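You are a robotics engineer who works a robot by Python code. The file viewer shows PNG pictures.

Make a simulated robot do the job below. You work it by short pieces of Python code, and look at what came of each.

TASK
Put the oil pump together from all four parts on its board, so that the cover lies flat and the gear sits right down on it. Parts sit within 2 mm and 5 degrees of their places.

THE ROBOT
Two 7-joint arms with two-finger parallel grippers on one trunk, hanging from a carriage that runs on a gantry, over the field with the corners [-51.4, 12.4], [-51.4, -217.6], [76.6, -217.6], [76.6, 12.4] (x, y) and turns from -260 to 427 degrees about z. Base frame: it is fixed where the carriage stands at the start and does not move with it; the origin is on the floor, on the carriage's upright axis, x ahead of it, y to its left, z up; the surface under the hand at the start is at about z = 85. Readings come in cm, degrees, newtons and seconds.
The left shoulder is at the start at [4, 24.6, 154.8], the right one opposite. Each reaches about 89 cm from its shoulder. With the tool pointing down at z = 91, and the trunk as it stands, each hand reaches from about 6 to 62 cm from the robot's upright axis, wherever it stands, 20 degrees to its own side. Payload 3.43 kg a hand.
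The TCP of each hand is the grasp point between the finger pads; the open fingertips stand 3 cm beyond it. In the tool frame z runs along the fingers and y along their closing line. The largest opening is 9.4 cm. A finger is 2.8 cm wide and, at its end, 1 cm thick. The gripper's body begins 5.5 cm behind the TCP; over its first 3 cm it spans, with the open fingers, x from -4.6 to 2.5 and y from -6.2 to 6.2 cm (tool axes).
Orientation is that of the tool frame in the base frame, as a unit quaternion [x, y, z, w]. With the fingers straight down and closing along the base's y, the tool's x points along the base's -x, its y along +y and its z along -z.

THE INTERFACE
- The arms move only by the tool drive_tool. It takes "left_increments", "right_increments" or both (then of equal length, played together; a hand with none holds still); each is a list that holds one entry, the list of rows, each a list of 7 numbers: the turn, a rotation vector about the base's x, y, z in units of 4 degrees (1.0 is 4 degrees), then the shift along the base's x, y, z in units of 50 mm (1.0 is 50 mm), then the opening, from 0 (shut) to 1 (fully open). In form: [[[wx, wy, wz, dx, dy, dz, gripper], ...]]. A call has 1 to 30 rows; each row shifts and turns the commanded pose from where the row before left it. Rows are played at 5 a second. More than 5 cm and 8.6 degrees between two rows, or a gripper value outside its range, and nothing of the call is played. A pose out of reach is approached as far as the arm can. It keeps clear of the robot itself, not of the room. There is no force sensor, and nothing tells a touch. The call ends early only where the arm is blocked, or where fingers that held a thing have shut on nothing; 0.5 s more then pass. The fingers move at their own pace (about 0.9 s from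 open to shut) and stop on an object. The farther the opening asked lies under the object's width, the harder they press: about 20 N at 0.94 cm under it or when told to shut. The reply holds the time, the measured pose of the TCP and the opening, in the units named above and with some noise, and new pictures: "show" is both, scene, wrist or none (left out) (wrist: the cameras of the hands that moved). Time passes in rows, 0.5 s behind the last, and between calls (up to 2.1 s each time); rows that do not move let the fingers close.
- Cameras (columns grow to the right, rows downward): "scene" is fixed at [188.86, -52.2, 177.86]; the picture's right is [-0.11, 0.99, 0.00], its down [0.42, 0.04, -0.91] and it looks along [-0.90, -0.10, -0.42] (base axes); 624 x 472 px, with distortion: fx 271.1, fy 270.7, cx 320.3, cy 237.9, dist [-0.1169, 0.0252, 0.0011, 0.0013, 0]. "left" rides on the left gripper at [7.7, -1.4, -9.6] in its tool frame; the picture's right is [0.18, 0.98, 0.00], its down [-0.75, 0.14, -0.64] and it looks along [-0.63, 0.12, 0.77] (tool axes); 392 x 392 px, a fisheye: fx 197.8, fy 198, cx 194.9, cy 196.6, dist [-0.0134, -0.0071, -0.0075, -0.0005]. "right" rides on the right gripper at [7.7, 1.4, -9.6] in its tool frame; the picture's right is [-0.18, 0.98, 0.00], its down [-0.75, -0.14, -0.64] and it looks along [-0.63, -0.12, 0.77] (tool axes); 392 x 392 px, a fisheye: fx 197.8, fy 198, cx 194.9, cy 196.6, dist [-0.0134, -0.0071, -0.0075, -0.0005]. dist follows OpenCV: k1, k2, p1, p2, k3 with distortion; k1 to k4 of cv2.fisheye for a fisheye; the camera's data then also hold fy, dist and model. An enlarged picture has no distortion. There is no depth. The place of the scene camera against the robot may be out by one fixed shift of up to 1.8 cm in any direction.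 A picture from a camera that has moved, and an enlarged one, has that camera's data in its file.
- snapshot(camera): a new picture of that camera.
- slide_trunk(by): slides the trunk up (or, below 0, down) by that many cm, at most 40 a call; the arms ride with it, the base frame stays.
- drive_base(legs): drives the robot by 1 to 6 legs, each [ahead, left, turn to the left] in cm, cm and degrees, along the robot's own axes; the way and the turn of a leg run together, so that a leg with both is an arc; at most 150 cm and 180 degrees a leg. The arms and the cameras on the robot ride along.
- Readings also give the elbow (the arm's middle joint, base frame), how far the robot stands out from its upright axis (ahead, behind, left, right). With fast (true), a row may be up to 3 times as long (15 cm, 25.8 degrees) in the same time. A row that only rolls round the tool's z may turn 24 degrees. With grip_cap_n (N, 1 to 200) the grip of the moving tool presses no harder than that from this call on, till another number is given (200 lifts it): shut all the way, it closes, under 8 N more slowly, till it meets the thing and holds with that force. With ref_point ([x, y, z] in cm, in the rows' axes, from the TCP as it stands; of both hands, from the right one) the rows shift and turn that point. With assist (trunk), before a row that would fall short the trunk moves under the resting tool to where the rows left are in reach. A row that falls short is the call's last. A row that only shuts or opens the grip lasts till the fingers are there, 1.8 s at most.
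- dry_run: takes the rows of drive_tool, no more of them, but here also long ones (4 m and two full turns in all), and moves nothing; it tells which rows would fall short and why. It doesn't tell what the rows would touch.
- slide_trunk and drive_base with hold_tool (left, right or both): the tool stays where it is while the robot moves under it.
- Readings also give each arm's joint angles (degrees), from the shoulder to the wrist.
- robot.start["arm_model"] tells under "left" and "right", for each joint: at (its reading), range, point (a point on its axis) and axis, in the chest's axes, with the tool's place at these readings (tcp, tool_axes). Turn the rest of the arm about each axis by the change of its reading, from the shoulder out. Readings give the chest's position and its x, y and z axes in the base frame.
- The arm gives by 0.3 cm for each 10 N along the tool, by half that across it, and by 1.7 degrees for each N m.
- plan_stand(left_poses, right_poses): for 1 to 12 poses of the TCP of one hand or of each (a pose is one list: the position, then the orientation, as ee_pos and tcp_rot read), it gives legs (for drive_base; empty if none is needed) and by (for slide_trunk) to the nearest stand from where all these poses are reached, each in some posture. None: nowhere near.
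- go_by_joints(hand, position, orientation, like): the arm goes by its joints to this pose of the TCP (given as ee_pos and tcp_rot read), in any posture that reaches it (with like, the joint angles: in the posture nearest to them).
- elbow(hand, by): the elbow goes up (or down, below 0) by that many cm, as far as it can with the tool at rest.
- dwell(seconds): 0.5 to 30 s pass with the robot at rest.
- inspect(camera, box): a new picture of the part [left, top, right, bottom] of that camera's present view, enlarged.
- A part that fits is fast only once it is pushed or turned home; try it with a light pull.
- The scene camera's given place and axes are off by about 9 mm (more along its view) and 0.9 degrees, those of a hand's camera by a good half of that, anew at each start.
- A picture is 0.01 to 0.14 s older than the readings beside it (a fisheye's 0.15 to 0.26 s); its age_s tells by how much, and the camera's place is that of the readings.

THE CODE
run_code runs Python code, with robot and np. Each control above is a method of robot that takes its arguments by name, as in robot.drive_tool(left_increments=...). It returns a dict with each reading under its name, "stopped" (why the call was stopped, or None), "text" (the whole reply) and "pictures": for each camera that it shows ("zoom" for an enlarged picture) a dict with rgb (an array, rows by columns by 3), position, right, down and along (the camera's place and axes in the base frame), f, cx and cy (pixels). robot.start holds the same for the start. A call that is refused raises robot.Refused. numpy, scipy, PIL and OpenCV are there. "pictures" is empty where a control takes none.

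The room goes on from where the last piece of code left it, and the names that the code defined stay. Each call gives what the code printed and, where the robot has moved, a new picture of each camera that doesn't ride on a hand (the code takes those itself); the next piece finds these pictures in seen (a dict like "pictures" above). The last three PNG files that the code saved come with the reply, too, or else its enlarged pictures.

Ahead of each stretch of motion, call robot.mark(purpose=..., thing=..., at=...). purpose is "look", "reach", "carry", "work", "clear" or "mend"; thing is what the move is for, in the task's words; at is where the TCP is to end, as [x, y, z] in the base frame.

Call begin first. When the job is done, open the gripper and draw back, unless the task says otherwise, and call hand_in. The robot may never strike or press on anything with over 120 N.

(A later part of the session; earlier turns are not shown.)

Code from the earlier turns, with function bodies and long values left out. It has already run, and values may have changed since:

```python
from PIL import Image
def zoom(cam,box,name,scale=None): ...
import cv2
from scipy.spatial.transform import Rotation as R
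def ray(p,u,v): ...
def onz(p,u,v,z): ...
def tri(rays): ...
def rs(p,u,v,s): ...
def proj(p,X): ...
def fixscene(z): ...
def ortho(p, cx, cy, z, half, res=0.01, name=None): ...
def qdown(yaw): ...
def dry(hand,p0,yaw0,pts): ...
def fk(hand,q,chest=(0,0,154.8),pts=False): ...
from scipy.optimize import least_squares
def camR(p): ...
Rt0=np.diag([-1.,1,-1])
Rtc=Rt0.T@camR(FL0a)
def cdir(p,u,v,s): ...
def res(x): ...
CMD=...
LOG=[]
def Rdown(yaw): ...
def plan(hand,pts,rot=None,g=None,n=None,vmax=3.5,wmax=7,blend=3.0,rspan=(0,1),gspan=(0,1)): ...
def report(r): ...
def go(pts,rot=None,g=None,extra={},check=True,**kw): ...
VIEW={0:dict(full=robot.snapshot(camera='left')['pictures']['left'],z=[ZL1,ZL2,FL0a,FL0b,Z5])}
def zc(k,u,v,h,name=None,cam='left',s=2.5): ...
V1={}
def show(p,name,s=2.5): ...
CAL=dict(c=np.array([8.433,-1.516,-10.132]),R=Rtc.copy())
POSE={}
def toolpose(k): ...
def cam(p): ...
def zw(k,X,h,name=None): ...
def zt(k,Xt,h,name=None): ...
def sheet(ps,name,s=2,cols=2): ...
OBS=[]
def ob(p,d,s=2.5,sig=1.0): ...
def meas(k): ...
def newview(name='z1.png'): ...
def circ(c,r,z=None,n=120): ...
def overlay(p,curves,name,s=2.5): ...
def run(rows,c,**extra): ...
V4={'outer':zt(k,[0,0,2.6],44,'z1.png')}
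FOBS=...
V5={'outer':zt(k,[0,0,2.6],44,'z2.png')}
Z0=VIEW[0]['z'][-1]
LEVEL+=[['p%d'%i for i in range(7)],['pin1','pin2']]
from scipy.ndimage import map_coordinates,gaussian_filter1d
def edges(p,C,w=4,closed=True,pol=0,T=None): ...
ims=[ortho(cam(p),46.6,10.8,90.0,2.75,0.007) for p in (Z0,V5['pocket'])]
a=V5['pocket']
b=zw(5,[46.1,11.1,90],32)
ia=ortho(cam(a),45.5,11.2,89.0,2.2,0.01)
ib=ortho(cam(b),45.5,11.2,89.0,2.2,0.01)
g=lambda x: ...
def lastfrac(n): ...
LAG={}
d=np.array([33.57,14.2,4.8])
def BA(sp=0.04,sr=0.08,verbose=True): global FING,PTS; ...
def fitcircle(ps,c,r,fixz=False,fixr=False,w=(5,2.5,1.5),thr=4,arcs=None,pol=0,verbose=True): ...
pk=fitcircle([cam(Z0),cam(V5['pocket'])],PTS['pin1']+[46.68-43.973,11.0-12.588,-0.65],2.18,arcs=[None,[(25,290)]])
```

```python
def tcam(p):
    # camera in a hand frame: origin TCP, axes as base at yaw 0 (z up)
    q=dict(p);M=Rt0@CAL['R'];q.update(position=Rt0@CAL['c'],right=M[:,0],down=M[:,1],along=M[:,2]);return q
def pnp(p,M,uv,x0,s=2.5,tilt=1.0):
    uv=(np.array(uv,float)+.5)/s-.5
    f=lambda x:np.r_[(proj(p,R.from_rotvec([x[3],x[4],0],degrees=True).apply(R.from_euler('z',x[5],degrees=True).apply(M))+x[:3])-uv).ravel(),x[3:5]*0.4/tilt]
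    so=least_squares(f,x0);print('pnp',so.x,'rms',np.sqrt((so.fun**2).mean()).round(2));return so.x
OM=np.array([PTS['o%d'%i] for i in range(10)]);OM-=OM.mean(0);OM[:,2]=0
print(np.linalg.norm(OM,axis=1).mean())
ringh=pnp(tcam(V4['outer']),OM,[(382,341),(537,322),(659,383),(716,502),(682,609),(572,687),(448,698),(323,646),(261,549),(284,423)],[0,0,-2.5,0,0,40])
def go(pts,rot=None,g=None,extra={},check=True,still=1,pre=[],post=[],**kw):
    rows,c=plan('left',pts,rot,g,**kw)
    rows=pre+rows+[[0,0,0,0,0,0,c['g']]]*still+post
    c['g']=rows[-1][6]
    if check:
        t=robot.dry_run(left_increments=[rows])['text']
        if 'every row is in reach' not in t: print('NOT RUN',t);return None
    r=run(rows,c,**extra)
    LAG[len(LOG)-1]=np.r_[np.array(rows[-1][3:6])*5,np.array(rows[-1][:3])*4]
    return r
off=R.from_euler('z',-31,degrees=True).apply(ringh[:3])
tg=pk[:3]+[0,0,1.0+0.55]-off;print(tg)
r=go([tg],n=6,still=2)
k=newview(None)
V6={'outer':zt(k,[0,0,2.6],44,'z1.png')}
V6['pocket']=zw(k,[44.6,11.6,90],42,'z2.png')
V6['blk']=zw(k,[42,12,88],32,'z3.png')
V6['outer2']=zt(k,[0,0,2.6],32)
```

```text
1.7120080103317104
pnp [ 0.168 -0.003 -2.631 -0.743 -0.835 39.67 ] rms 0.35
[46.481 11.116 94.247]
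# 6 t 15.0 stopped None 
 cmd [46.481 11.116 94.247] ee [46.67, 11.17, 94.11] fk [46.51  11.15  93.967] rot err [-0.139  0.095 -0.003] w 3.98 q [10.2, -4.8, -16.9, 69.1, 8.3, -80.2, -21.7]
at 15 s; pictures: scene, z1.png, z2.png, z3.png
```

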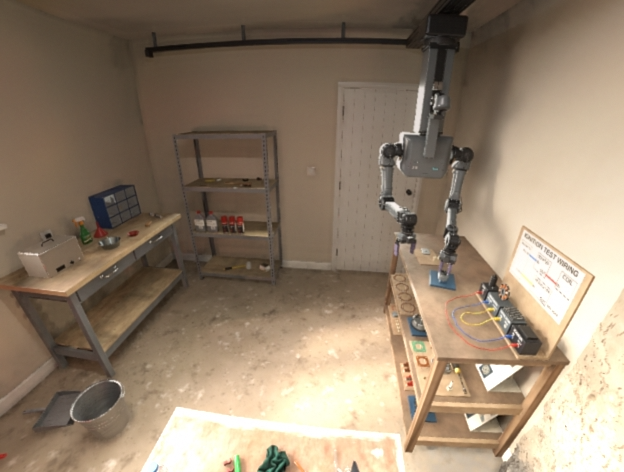

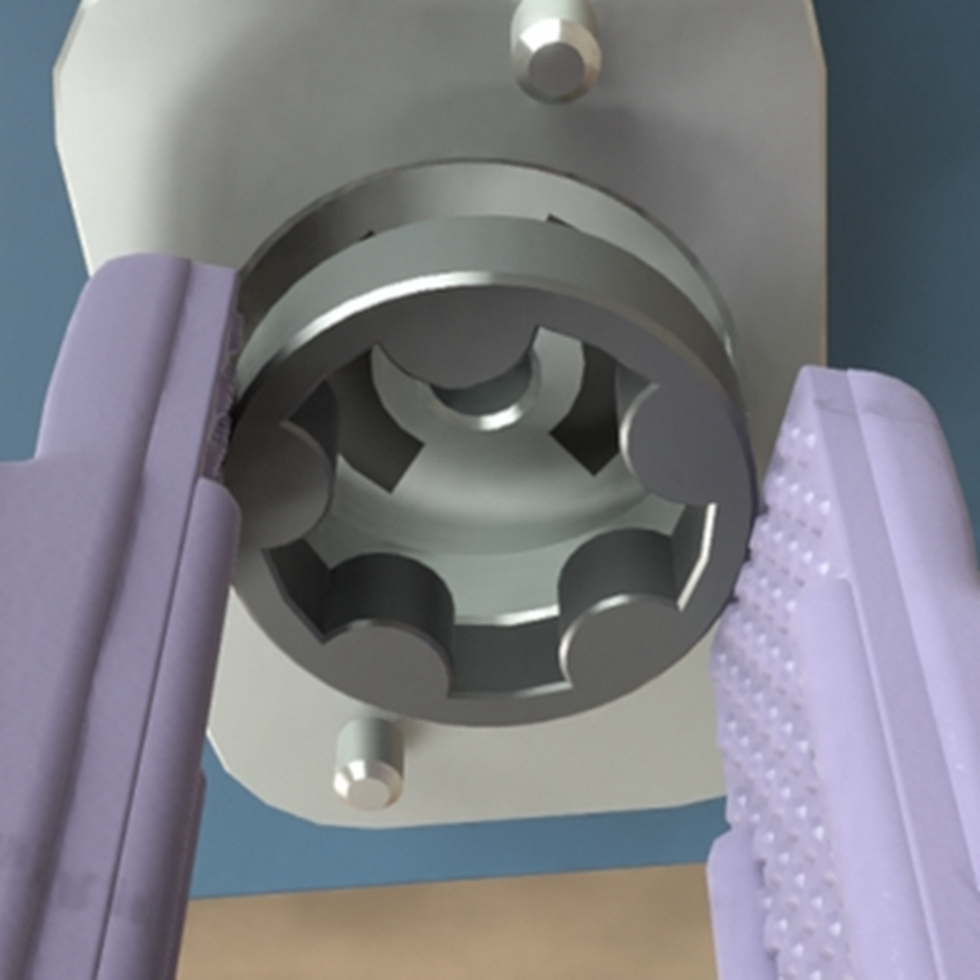

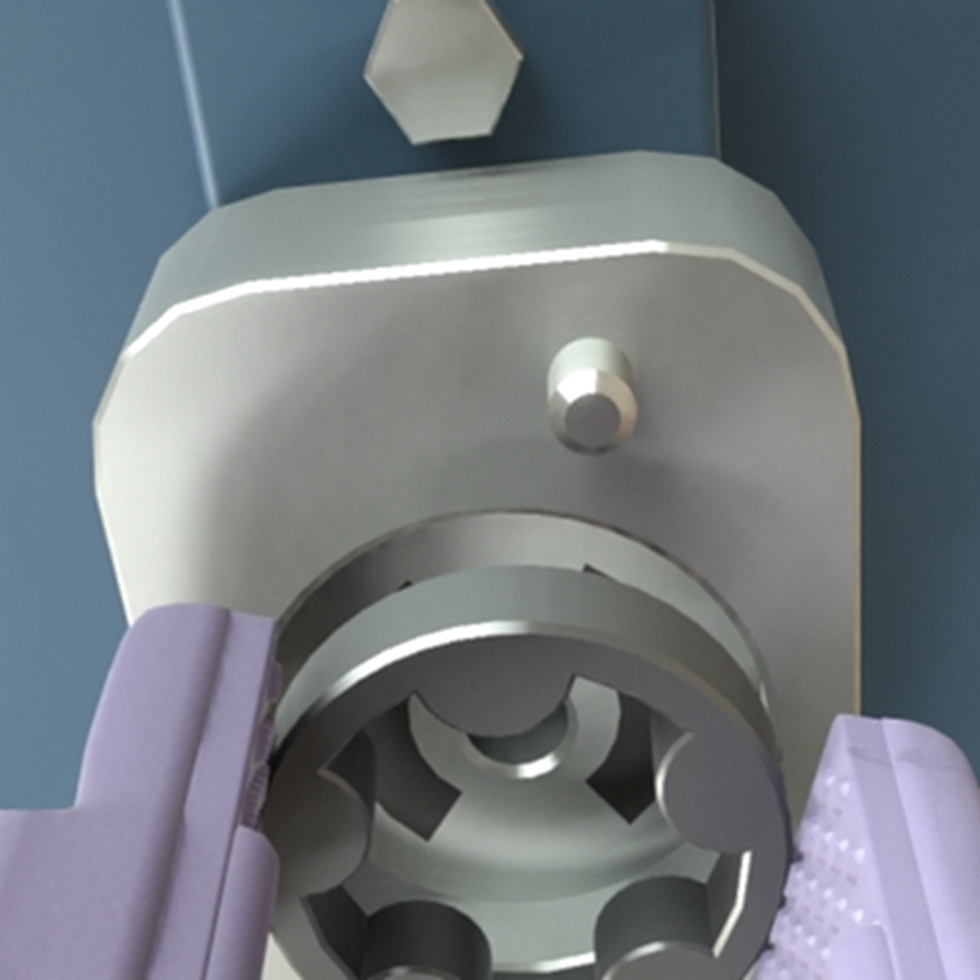

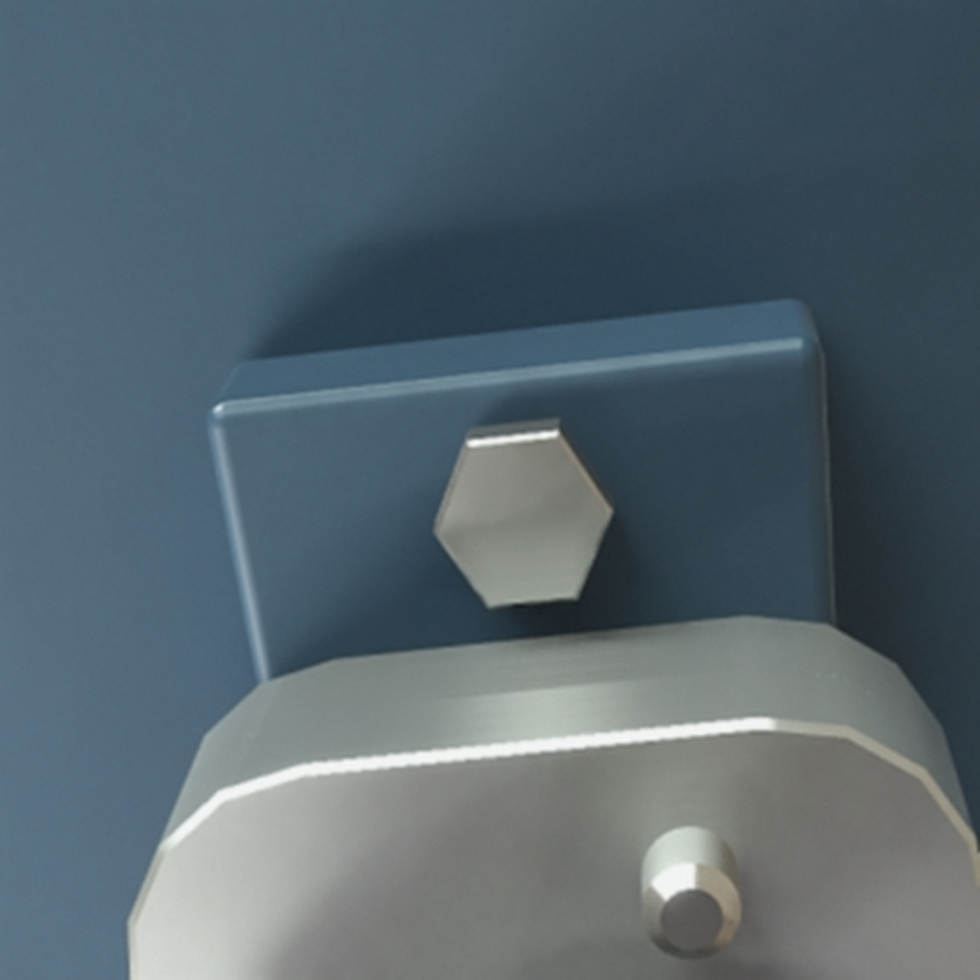

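```python
print(LOG[6]['r']['text'])
def fkr(r): return fk('left',r['left_joint angles'],chest=np.array(r['chest position'])-[-0.04,-0.03,0.03])
import inspect as _i
_fk0=fk
CH={}
def fk(hand,q,chest=None,pts=False):
    if chest is None:
        chest=(0,0,154.8)
        for L in LOG:
            if L['r'][hand+'_joint angles'] is q: chest=np.array(L['r']['chest position'])-[-0.04,-0.03,0.03]
    return _fk0(hand,q,chest,pts)
for k in range(7): print(k,fk('left',LOG[k]['r']['left_joint angles'])[0]-LOG[k]['cmd']['p'])
ob(V6['outer'],dict(pin1=(555,68),pin2=(367,793),p2=(425,443),p3=(391,492),p5=(549,434),p6=(597,476),p7=(551,214)))
ob(V5['pocket'],dict(p7=(621,413)))
ob(V6['blk'],dict(bolt=(524,522)));ob(V6['blk'],dict(blk1=(218,413),blk2=(808,344)),sig=2)
# corners of the body's top face (inner edge of the bevel)
ob(V6['pocket'],dict(h0=(126,362),h1=(175,312),h2=(252,292),h3=(664,251),h4=(736,260),h5=(798,295),h6=(840,352)),sig=1.5)
ob(V5['pocket'],dict(h0=(167,187),h1=(219,132),h2=(297,108),h3=(709,65),h4=(777,74),h5=(838,110),h6=(877,170)),sig=1.5)
LEVEL+=[['h%d'%i for i in range(7)]]
BA()
pk=fitcircle([cam(Z0),cam(V5['pocket']),cam(V6['outer'])],PTS['pin1']+[46.624-43.901,11.027-12.647,-0.677],2.173,arcs=[None,[(25,290)],[(95,220)]],w=(3,2,1.5))
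OM=np.array([PTS['o%d'%i] for i in range(10)]);print(OM.mean(0));OM-=OM.mean(0);OM[:,2]=0
print(np.linalg.norm(OM,axis=1).mean())
ruv=[(382,341),(537,322),(659,383),(716,502),(682,609),(572,687),(448,698),(323,646),(261,549),(284,423)]
ringh=pnp(tcam(V4['outer']),OM,ruv,[0,0,-2.5,0,0,40],tilt=0.1)
ringw=pnp(cam(V6['outer']),OM,ruv,[46.6,11,91.5,0,0,9],tilt=0.1)
print('ring - pocket',ringw[:3]-pk[:3],PTS['h0'])
overlay(cam(V6['outer']),[circ(pk[:3],pk[3]),circ(ringw[:3],2.0,ringw[2]-0.06),circ(ringw[:3],2.0,ringw[2]-0.92)],'z1.png')
RV6=zc(6,340,160,24,'z2.png',cam='right')
zoom('scene',[432,262,452,282],'z3.png',1.6)
```

```text
time_s: 15.0
left_ee_pos: [46.67, 11.17, 94.11]
left_tcp_rot: [0.266, 0.964, -0.001, 0.0]
left_width: 3.98
left_joint angles: [10.2, -4.8, -16.9, 69.1, 8.3, -80.2, -21.7]
left_elbow: [13.16, 21.09, 122.37]
right_ee_pos: [46.09, -15.09, 104.79]
right_tcp_rot: [-0.172, 0.985, -0.001, -0.002]
right_width: 9.38
right_joint angles: [6.4, -1.6, -12.4, 92.1, -1.3, -98.9, -6.0]
right_elbow: [10.55, -22.98, 121.27]
left joints allow a turn about the tool's z of: [300.0, -40.0]
trunk travel left (down, up): [-78.1, 0.0]
robot x, y, heading: [-0.05, -0.08, 0.1]
stands out: [51.3, 9.4, 30.8, 30.5]
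chest position: [-0.04, -0.03, 154.87]
chest axes: [[1.0, 0.0, 0.0], [0.0, 1.0, 0.0], [0.0, 0.0, 1.0]]
0 [0.008 0.005 0.05 ]
1 [-0.031  0.043 -0.042]
2 [0.092 0.074 0.048]
3 [0.051 0.019 0.094]
4 [0.05  0.005 0.091]
5 [ 0.027  0.02  -0.081]
6 [ 0.029  0.034 -0.24 ]
cam [  8.507  -1.562 -10.391  -0.093   0.263  -0.034   1.375   0.077] 
 sd [0.075 0.027 0.105 0.074 0.127 0.063 0.012 0.028]
[[ 0.    -0.006 -0.005 -0.02   0.051  0.03  -0.024 -0.022  0.   ]
 [ 1.    -0.003  0.02  -0.029  0.015  0.    -0.054  0.01  -0.066]
 [ 2.    -0.01  -0.029  0.047 -0.01   0.006  0.039  0.017 -0.269]
 [ 3.     0.018  0.007 -0.009 -0.005  0.009  0.006  0.    -0.31 ]
 [ 4.    -0.023  0.028 -0.031 -0.035  0.016  0.043  0.    -0.   ]
 [ 5.    -0.012 -0.019  0.001 -0.009  0.013  0.024 -0.     0.429]
 [ 6.     0.04  -0.002  0.052 -0.016 -0.012  0.006  0.    -0.   ]]
res rms 0.5125184407438433 [('f', 1.7), (('iv3', 1), 1.3), (('c2', 0), 1.3), (('s1', 1), 1.2), (('iv3', 2), 1.2), (('o0', 1), 1.2)]
circle [46.538 10.998 90.06   2.176] n 247 med 0.12311818070834947
[13.124 -3.38  86.021]
1.7041639068028895
pnp [ 0.09  -0.017 -2.511 -0.11  -0.109 39.87 ] rms 0.49
pnp [46.616 11.079 91.547 -0.171 -0.026  8.914] rms 0.53
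ring - pocket [0.077 0.081 1.487] [42.613  9.543 89.887]
at 15 s; pictures: z1.png, z2.png, z3.png
```

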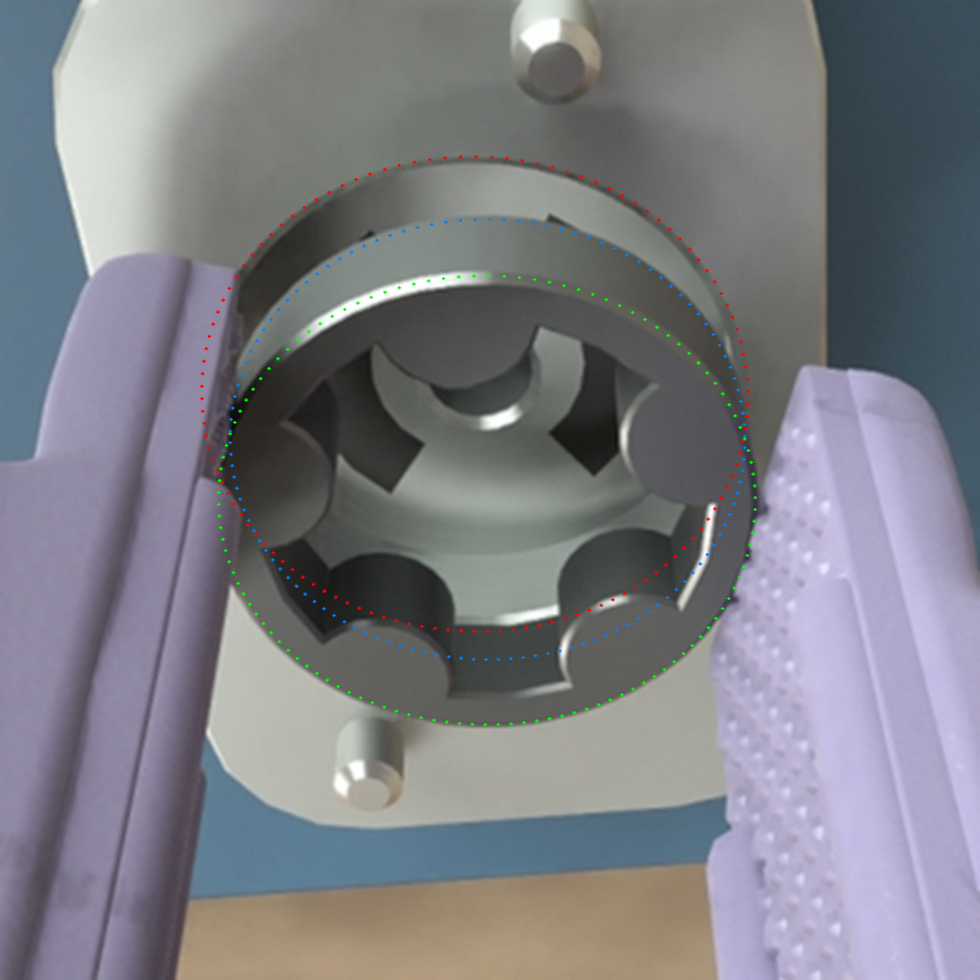

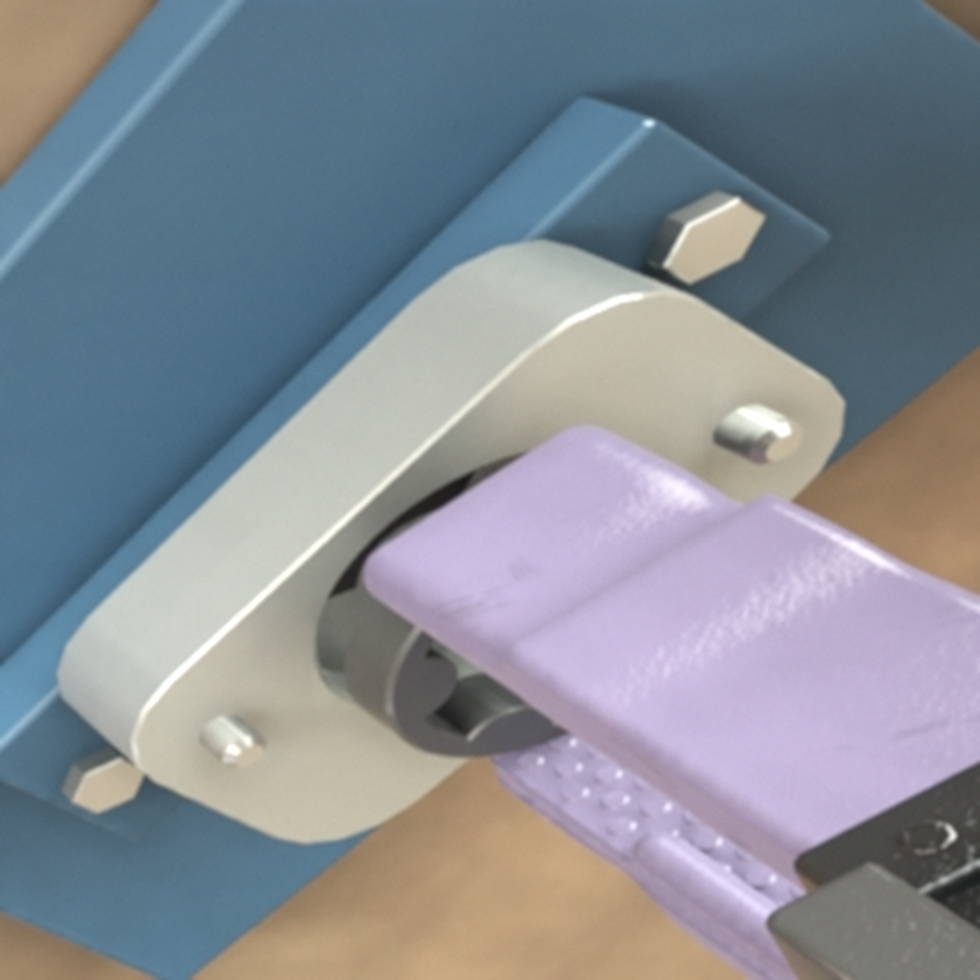

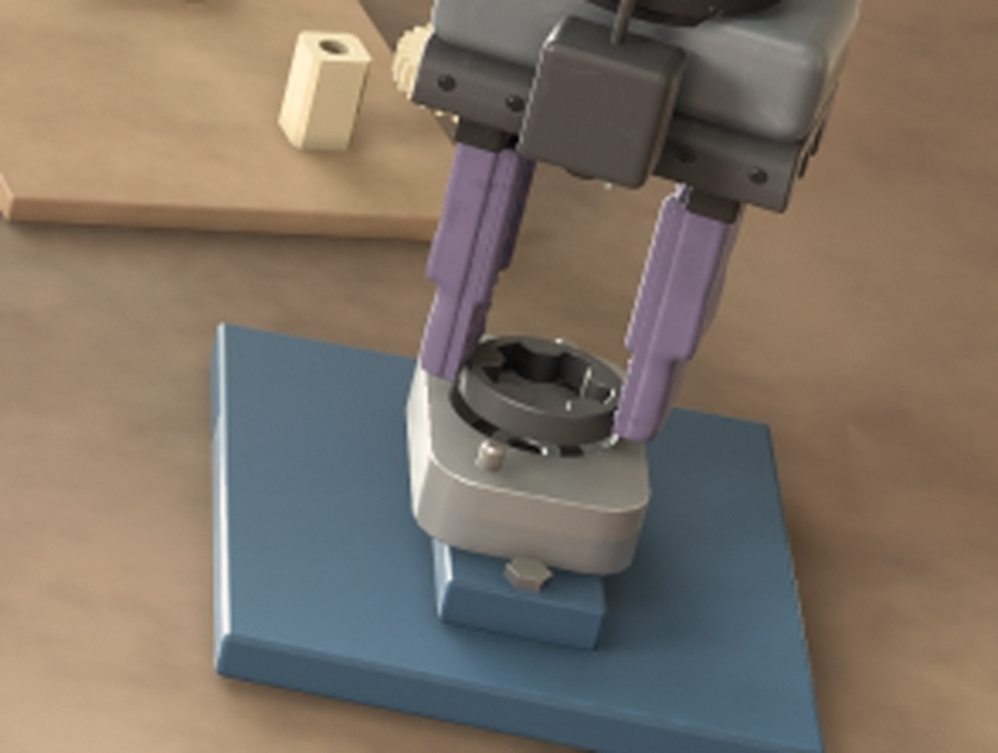

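```python
p0=CMD['left']['p']
r=go([p0+[-0.075,-0.08,-0.3],p0+[-0.075,-0.08,-0.92]],n=5,still=1,blend=0.15)
k=newview(None)
V7={'outer':zt(k,[0,0,2.6],44,'z1.png')}
V7['blk']=zw(k,[42,12,88],32,'z2.png')
RV7=zc(k,340,160,24,'z3.png',cam='right')
```

```text
# 7 t 16.3 stopped None 
 cmd [46.406 11.036 93.327] ee [46.37, 11.16, 93.31] fk [46.441 11.161 93.371] rot err [-0.108 -0.033  0.047] w 3.98 q [10.3, -4.9, -16.8, 67.9, 8.2, -79.0, -21.6]
at 16 s; pictures: scene, z1.png, z2.png, z3.png
```

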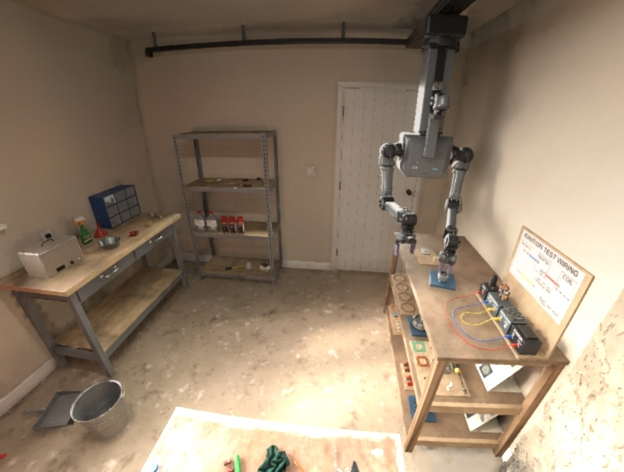

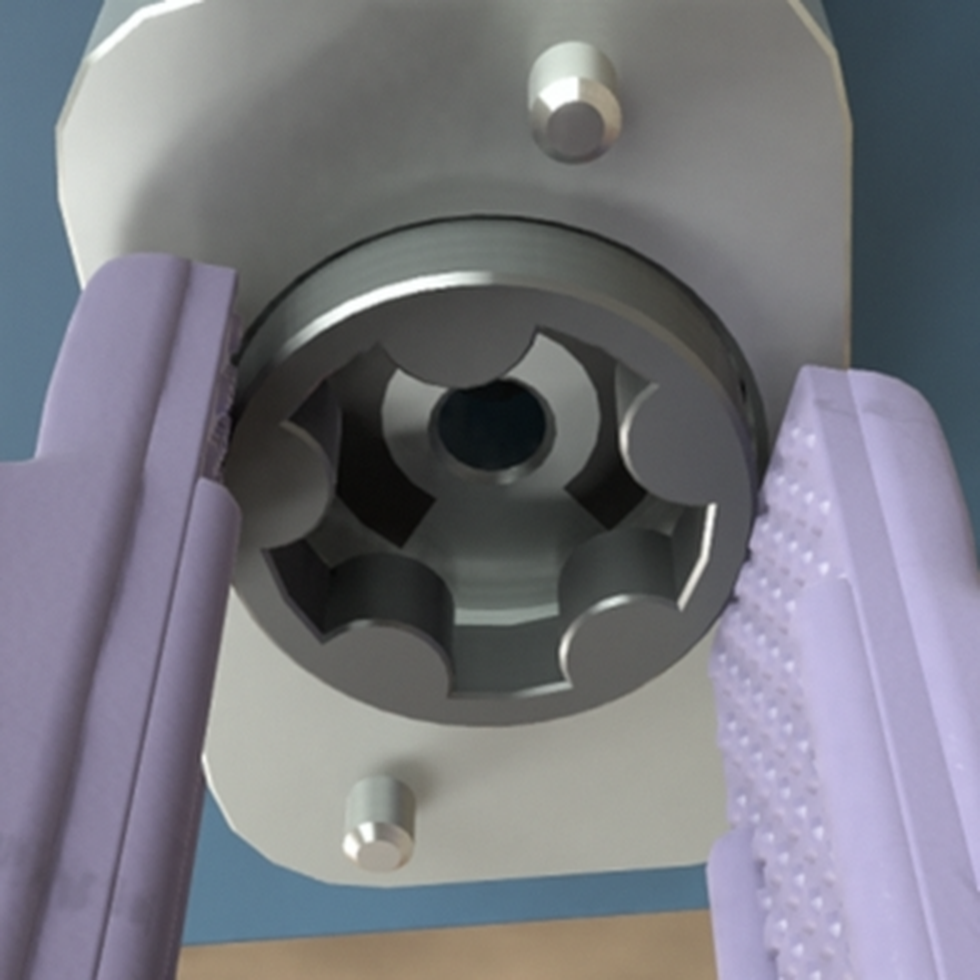

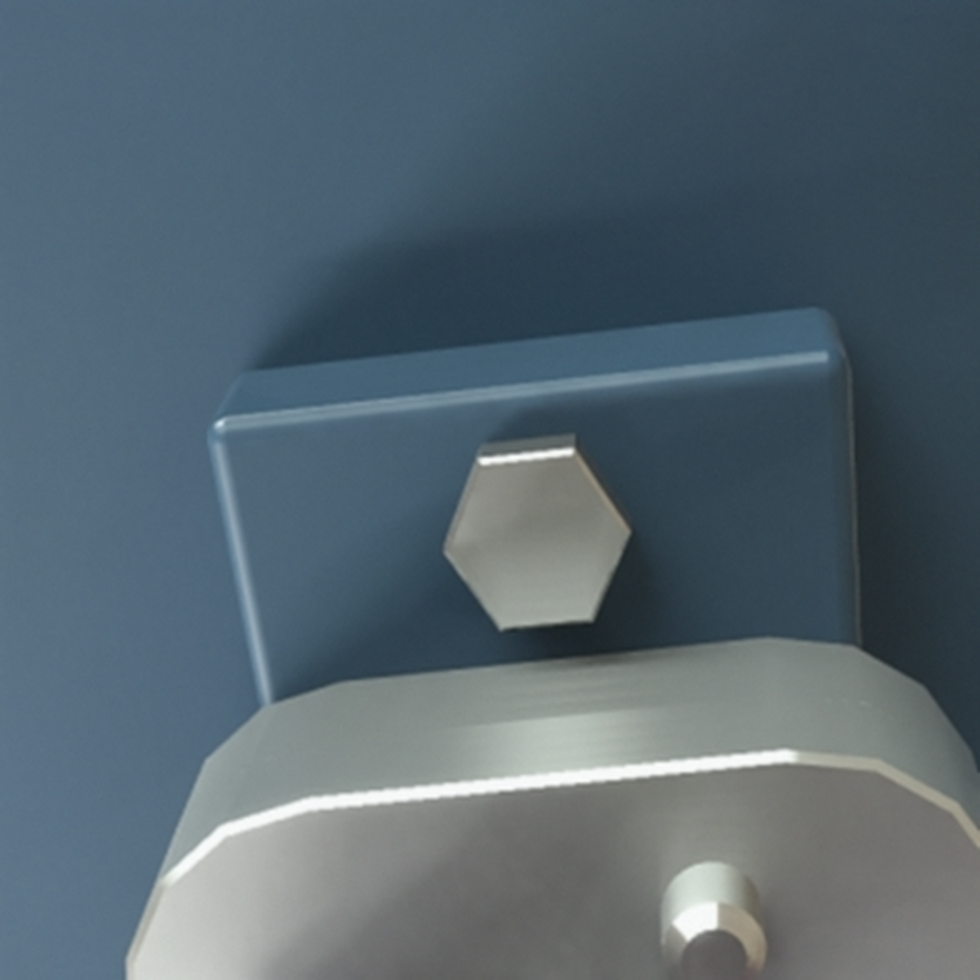

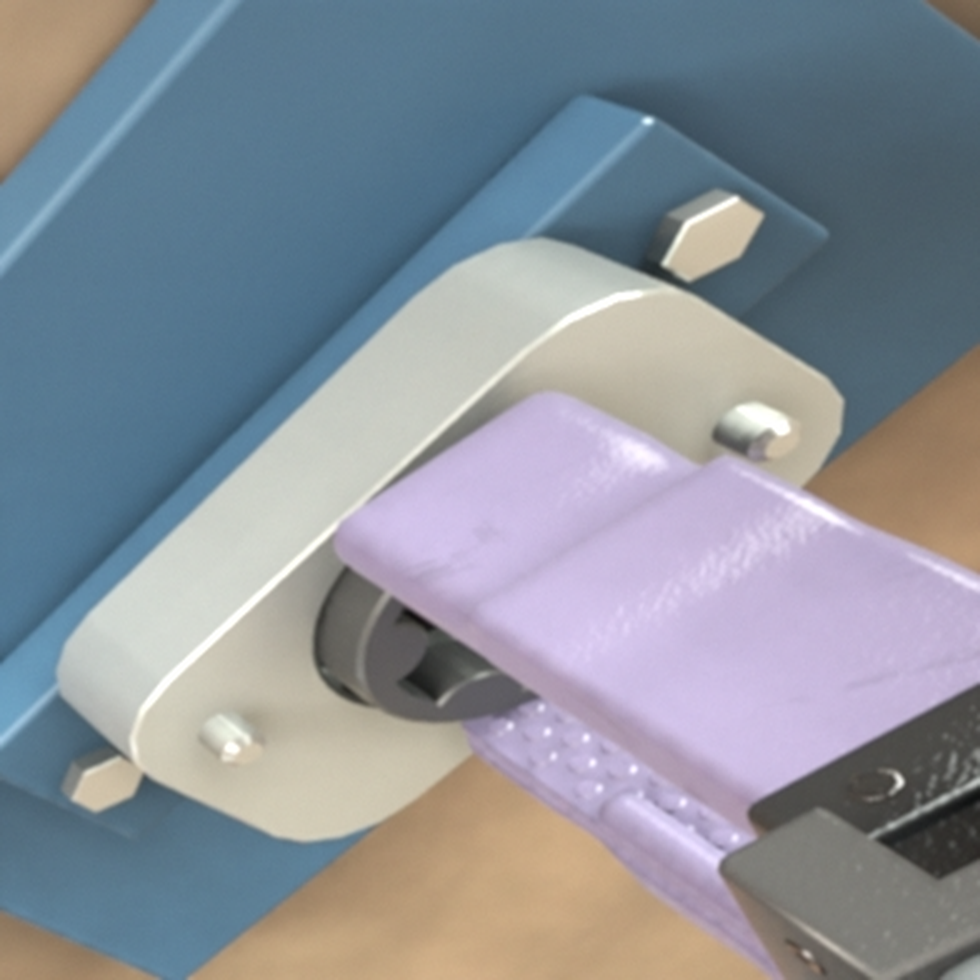

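```python
ob(V7['outer'],dict(pin1=(575,127),pin2=(377,854),p2=(436,499),p3=(402,548),p5=(564,489),p6=(611,530)))
ob(V7['blk'],dict(bolt=(537,542)))
ob(V7['blk'],dict(h0=(167,889),h1=(222,838),h2=(313,811),h3=(797,762),h4=(879,770),h5=(953,812)),sig=1.5)
BA(sp=0.05)
pk=fitcircle([cam(Z0),cam(V5['pocket']),cam(V6['outer'])],PTS['pin1']+[46.624-43.901,11.027-12.647,-0.677],2.173,arcs=[None,[(25,290)],[(95,220)]],w=(3,2,1.5))
ringw=pnp(cam(V7['outer']),OM,ruv,[46.6,11,91.5,0,0,9],tilt=0.1)
print('ring - pocket',ringw[:3]-pk[:3],POSE[7][0],POSE[6][0])
```

```text
cam [  8.499  -1.562 -10.367  -0.099   0.24   -0.037   1.373   0.072] 
 sd [0.076 0.029 0.105 0.079 0.127 0.066 0.013 0.028]
[[ 0.     0.002  0.003 -0.025  0.052  0.017 -0.007 -0.026 -0.   ]
 [ 1.    -0.001  0.028 -0.029  0.009  0.007 -0.056  0.008 -0.021]
 [ 2.    -0.012 -0.034  0.043 -0.01   0.005  0.032  0.018 -0.245]
 [ 3.     0.024  0.005 -0.014 -0.008  0.01   0.013  0.    -0.311]
 [ 4.    -0.023  0.031 -0.04  -0.03   0.012  0.029  0.003 -0.   ]
 [ 5.    -0.02  -0.013 -0.011 -0.003  0.015  0.039 -0.     0.312]
 [ 6.     0.072  0.022  0.049 -0.013 -0.013  0.026  0.     0.   ]
 [ 7.    -0.029 -0.046  0.033 -0.003  0.004 -0.036 -0.     0.   ]]
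res rms 0.5302856357248357 [('f', 1.7), (('h0', 5), 1.3), (('h3', 5), 1.3), (('c2', 0), 1.3), (('iv3', 1), 1.3), (('s1', 1), 1.2)]
circle [46.581 11.019 90.04   2.175] n 247 med 0.1173292461334974
pnp [46.49  11.045 90.878 -0.166 -0.044  8.906] rms 0.52
ring - pocket [-0.091  0.026  0.838] [46.411 11.115 93.404] [46.583 11.172 94.056]
at 16 s; pictures: none, as the robot has not moved
```

```python
p0=CMD['left']['p']
r=go([p0+[0.04,-0.02,-0.26]],n=2,still=1,post=[[0,0,0,0,0,0,0.52],[0,0,0,0,0,0,0.52]])
k=newview(None)
V8={'outer':zt(k,[0,0,3],44,'z1.png')}
V8['blk']=zw(k,[42,12,88],32,'z2.png')
V8['outer2']=zt(k,[0,0,3],32,'z3.png')
```

```text
# 8 t 17.8 stopped None 
 cmd [46.446 11.016 93.067] ee [46.48, 11.07, 93.24] fk [46.505 11.06  93.241] rot err [-0.068 -0.064  0.115] w 4.88 q [10.5, -5.0, -16.9, 67.4, 8.3, -78.7, -21.5]
at 18 s; pictures: scene, z1.png, z2.png, z3.png
```

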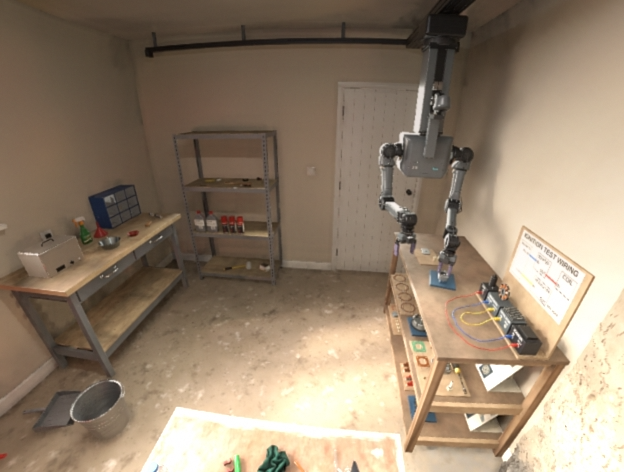

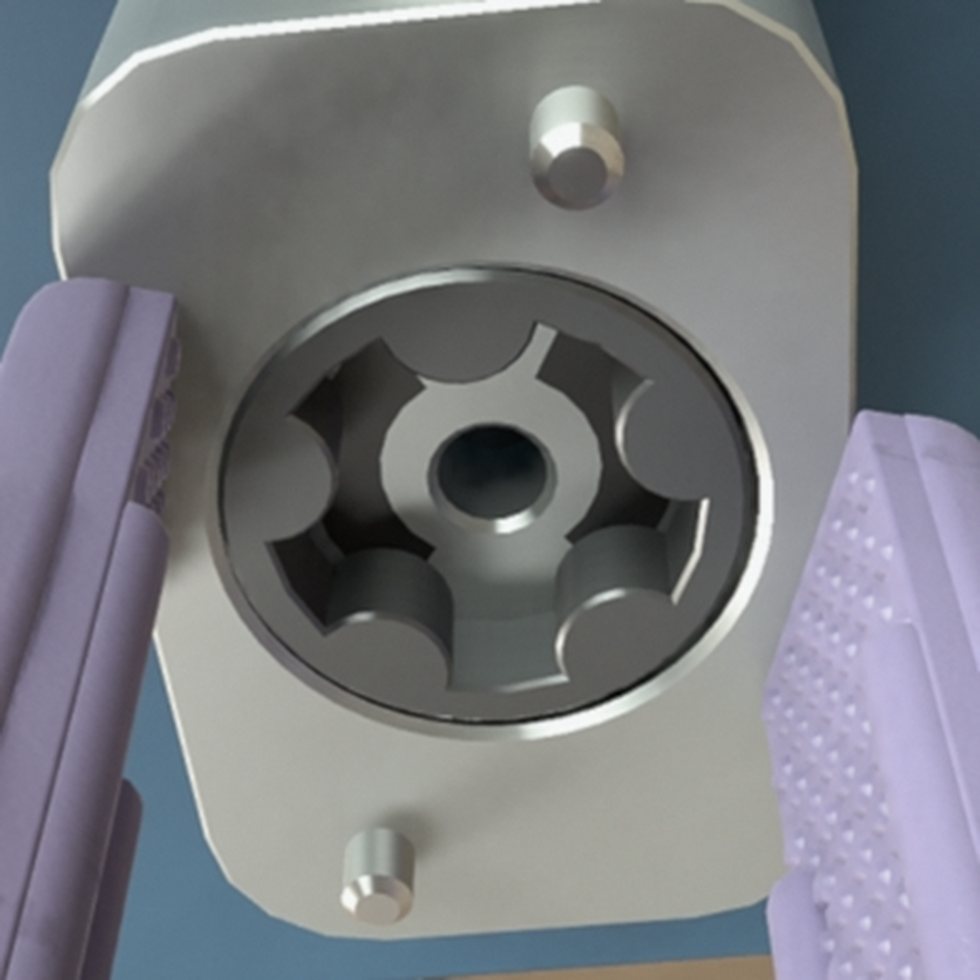

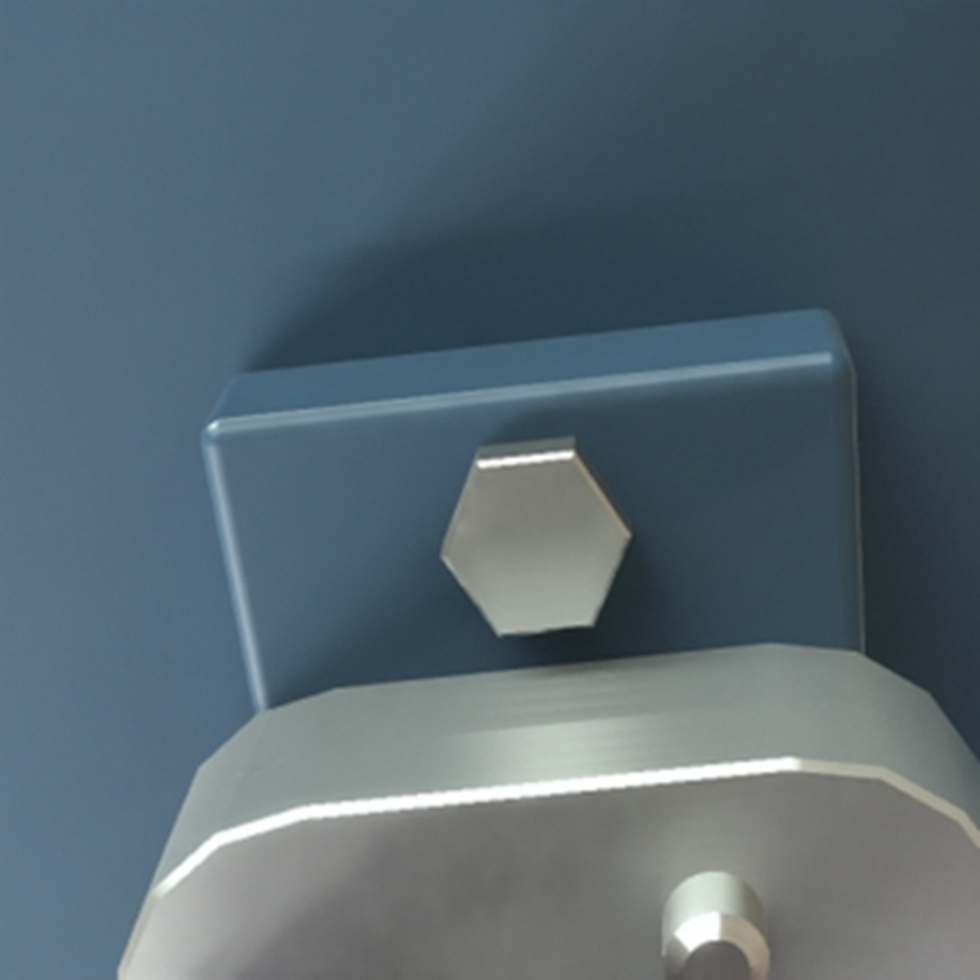

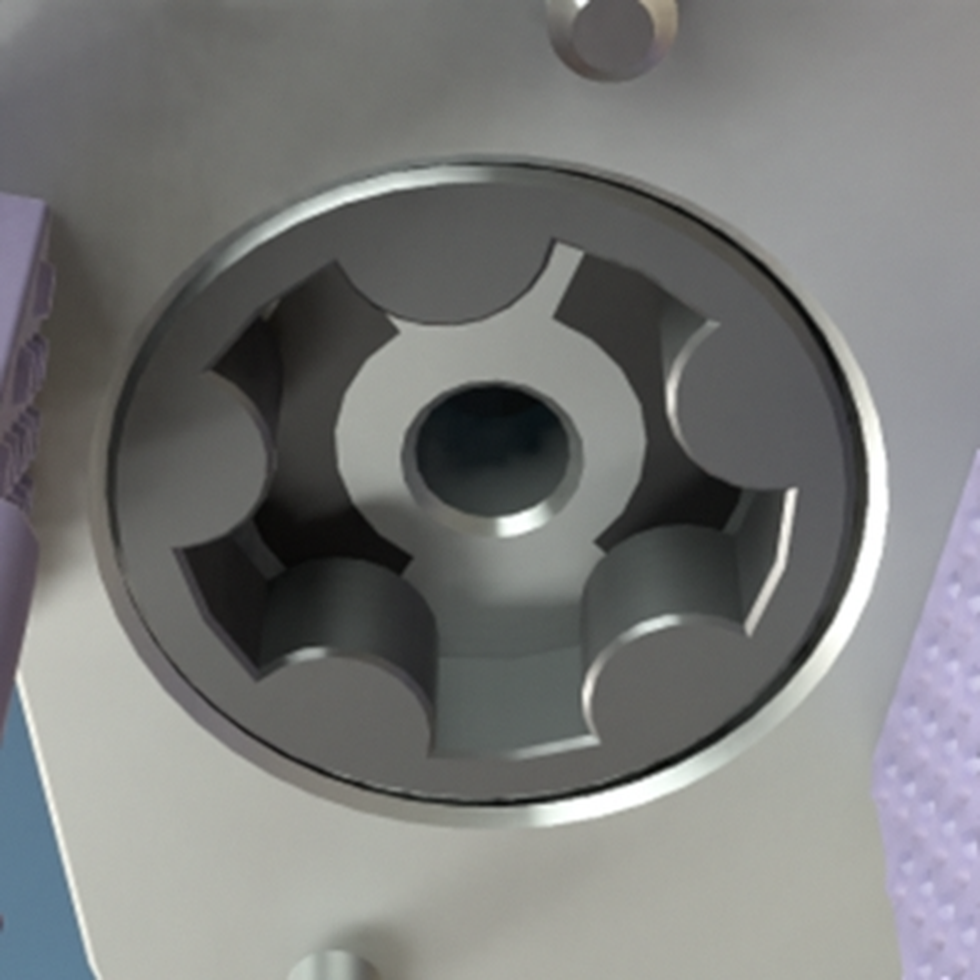

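```python
ob(V8['outer'],dict(pin1=(578,174),pin2=(376,907)))
ob(V8['outer2'],dict(p1=(402,332),p2=(414,558),p4=(552,316),p5=(594,544)))
ob(V8['blk'],dict(bolt=(536,547)))
ob(V8['blk'],dict(h0=(160,899),h1=(215,846),h2=(308,819),h3=(799,770),h4=(883,780),h5=(958,822)),sig=1.5)
FOBS+=[(8,1,-1,cdir(V8['outer'],179,293,2.5)),(8,1,1,cdir(V8['outer'],860,409,2.5)),(8,-1,1,cdir(V8['outer'],762,697,2.5))]
BA(sp=0.05)
pk=fitcircle([cam(Z0),cam(V5['pocket']),cam(V8['outer'])],PTS['pin1']+[46.624-43.901,11.027-12.647,-0.677],2.173,arcs=[None,[(25,290)],[(-120,100)]],w=(3,2,1.5))
hc=np.mean([PTS[n] for n in('p1','p2','p4','p5')],0)
hole=fitcircle([cam(Z0),cam(V5['pocket']),cam(V8['outer2'])],hc+[0.06,-0.02,0],0.525,w=(3,2,1.5))
ringw=pnp(cam(V8['outer2']),OM,[(337,258),(553,236),(721,320),(799,486),(751,638),(601,745),(428,759),(257,684),(171,548),(203,372)],[46.6,11,90,0,0,9],tilt=0.1)
print('ring - pocket',ringw[:3]-pk[:3],'hole-pocket',hole[:3]-pk[:3])
ang=np.degrees(np.arctan2(OM[:,1],OM[:,0]));lob=np.degrees(np.angle(np.exp(1j*np.radians(5*ang))[0::2].sum()*np.exp(1j*np.radians(5*ang))[1::2].sum()))/10
print(ang,lob)
h=PTS['h3']-PTS['h2'];print('body axis',np.degrees(np.arctan2(h[1],h[0]))-90)
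overlay(cam(V8['outer2']),[circ(pk[:3],pk[3]),circ(hole[:3],hole[3])],'z1.png')
ic=np.mean([PTS['iv%d'%i] for i in range(4)],0);print(ic)
ia=ortho(cam(V8['outer2']),hole[0],hole[1],ringw[2],2.5,0.005)
ib=ortho(cam(V1['inner']),ic[0],ic[1],ic[2],1.5,0.003,'z2.png')
Image.fromarray(ia).save('z3.png')
```

```text
cam [  8.501  -1.555 -10.347  -0.084   0.188  -0.024   1.372   0.067] 
 sd [0.074 0.028 0.102 0.077 0.123 0.064 0.012 0.026]
[[ 0.     0.004  0.003 -0.019  0.041  0.011 -0.006 -0.025  0.   ]
 [ 1.    -0.     0.026 -0.029  0.012  0.001 -0.053  0.01  -0.015]
 [ 2.    -0.006 -0.034  0.047 -0.007  0.007  0.024  0.021 -0.241]
 [ 3.     0.024 -0.002 -0.013 -0.002  0.008  0.006  0.    -0.295]
 [ 4.    -0.018  0.027 -0.034 -0.026  0.01   0.023  0.009 -0.   ]
 [ 5.    -0.018 -0.02   0.003 -0.008  0.011  0.052 -0.     0.272]
 [ 6.     0.088  0.017  0.072 -0.018 -0.021  0.038 -0.    -0.   ]
 [ 7.    -0.013 -0.052  0.057 -0.008 -0.008 -0.022 -0.     0.   ]
 [ 8.    -0.041  0.03  -0.078  0.018  0.028 -0.039 -0.013  0.   ]]
res rms 0.5518441818519266 [('f', 1.8), (('h3', 5), 1.6), (('h0', 5), 1.5), (('c2', 0), 1.3), (('iv3', 1), 1.3), (('s1', 1), 1.2)]
circle [46.608 11.011 90.059  2.177] n 275 med 0.1072202069999881
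circle [46.837 10.949 89.057  0.528] n 351 med 0.10704838157544441
pnp [46.466 11.033 90.206 -0.112 -0.101  8.685] rms 0.53
ring - pocket [-0.143  0.023  0.147] hole-pocket [ 0.229 -0.062 -1.001]
[ 176.591  138.514  104.613   66.164   32.481   -5.872  -39.704  -77.786
 -111.466 -149.776] 13.375879252936329
body axis -14.665058321187473
[10.284 20.769 85.953]
at 18 s; pictures: z1.png, z2.png, z3.png
```

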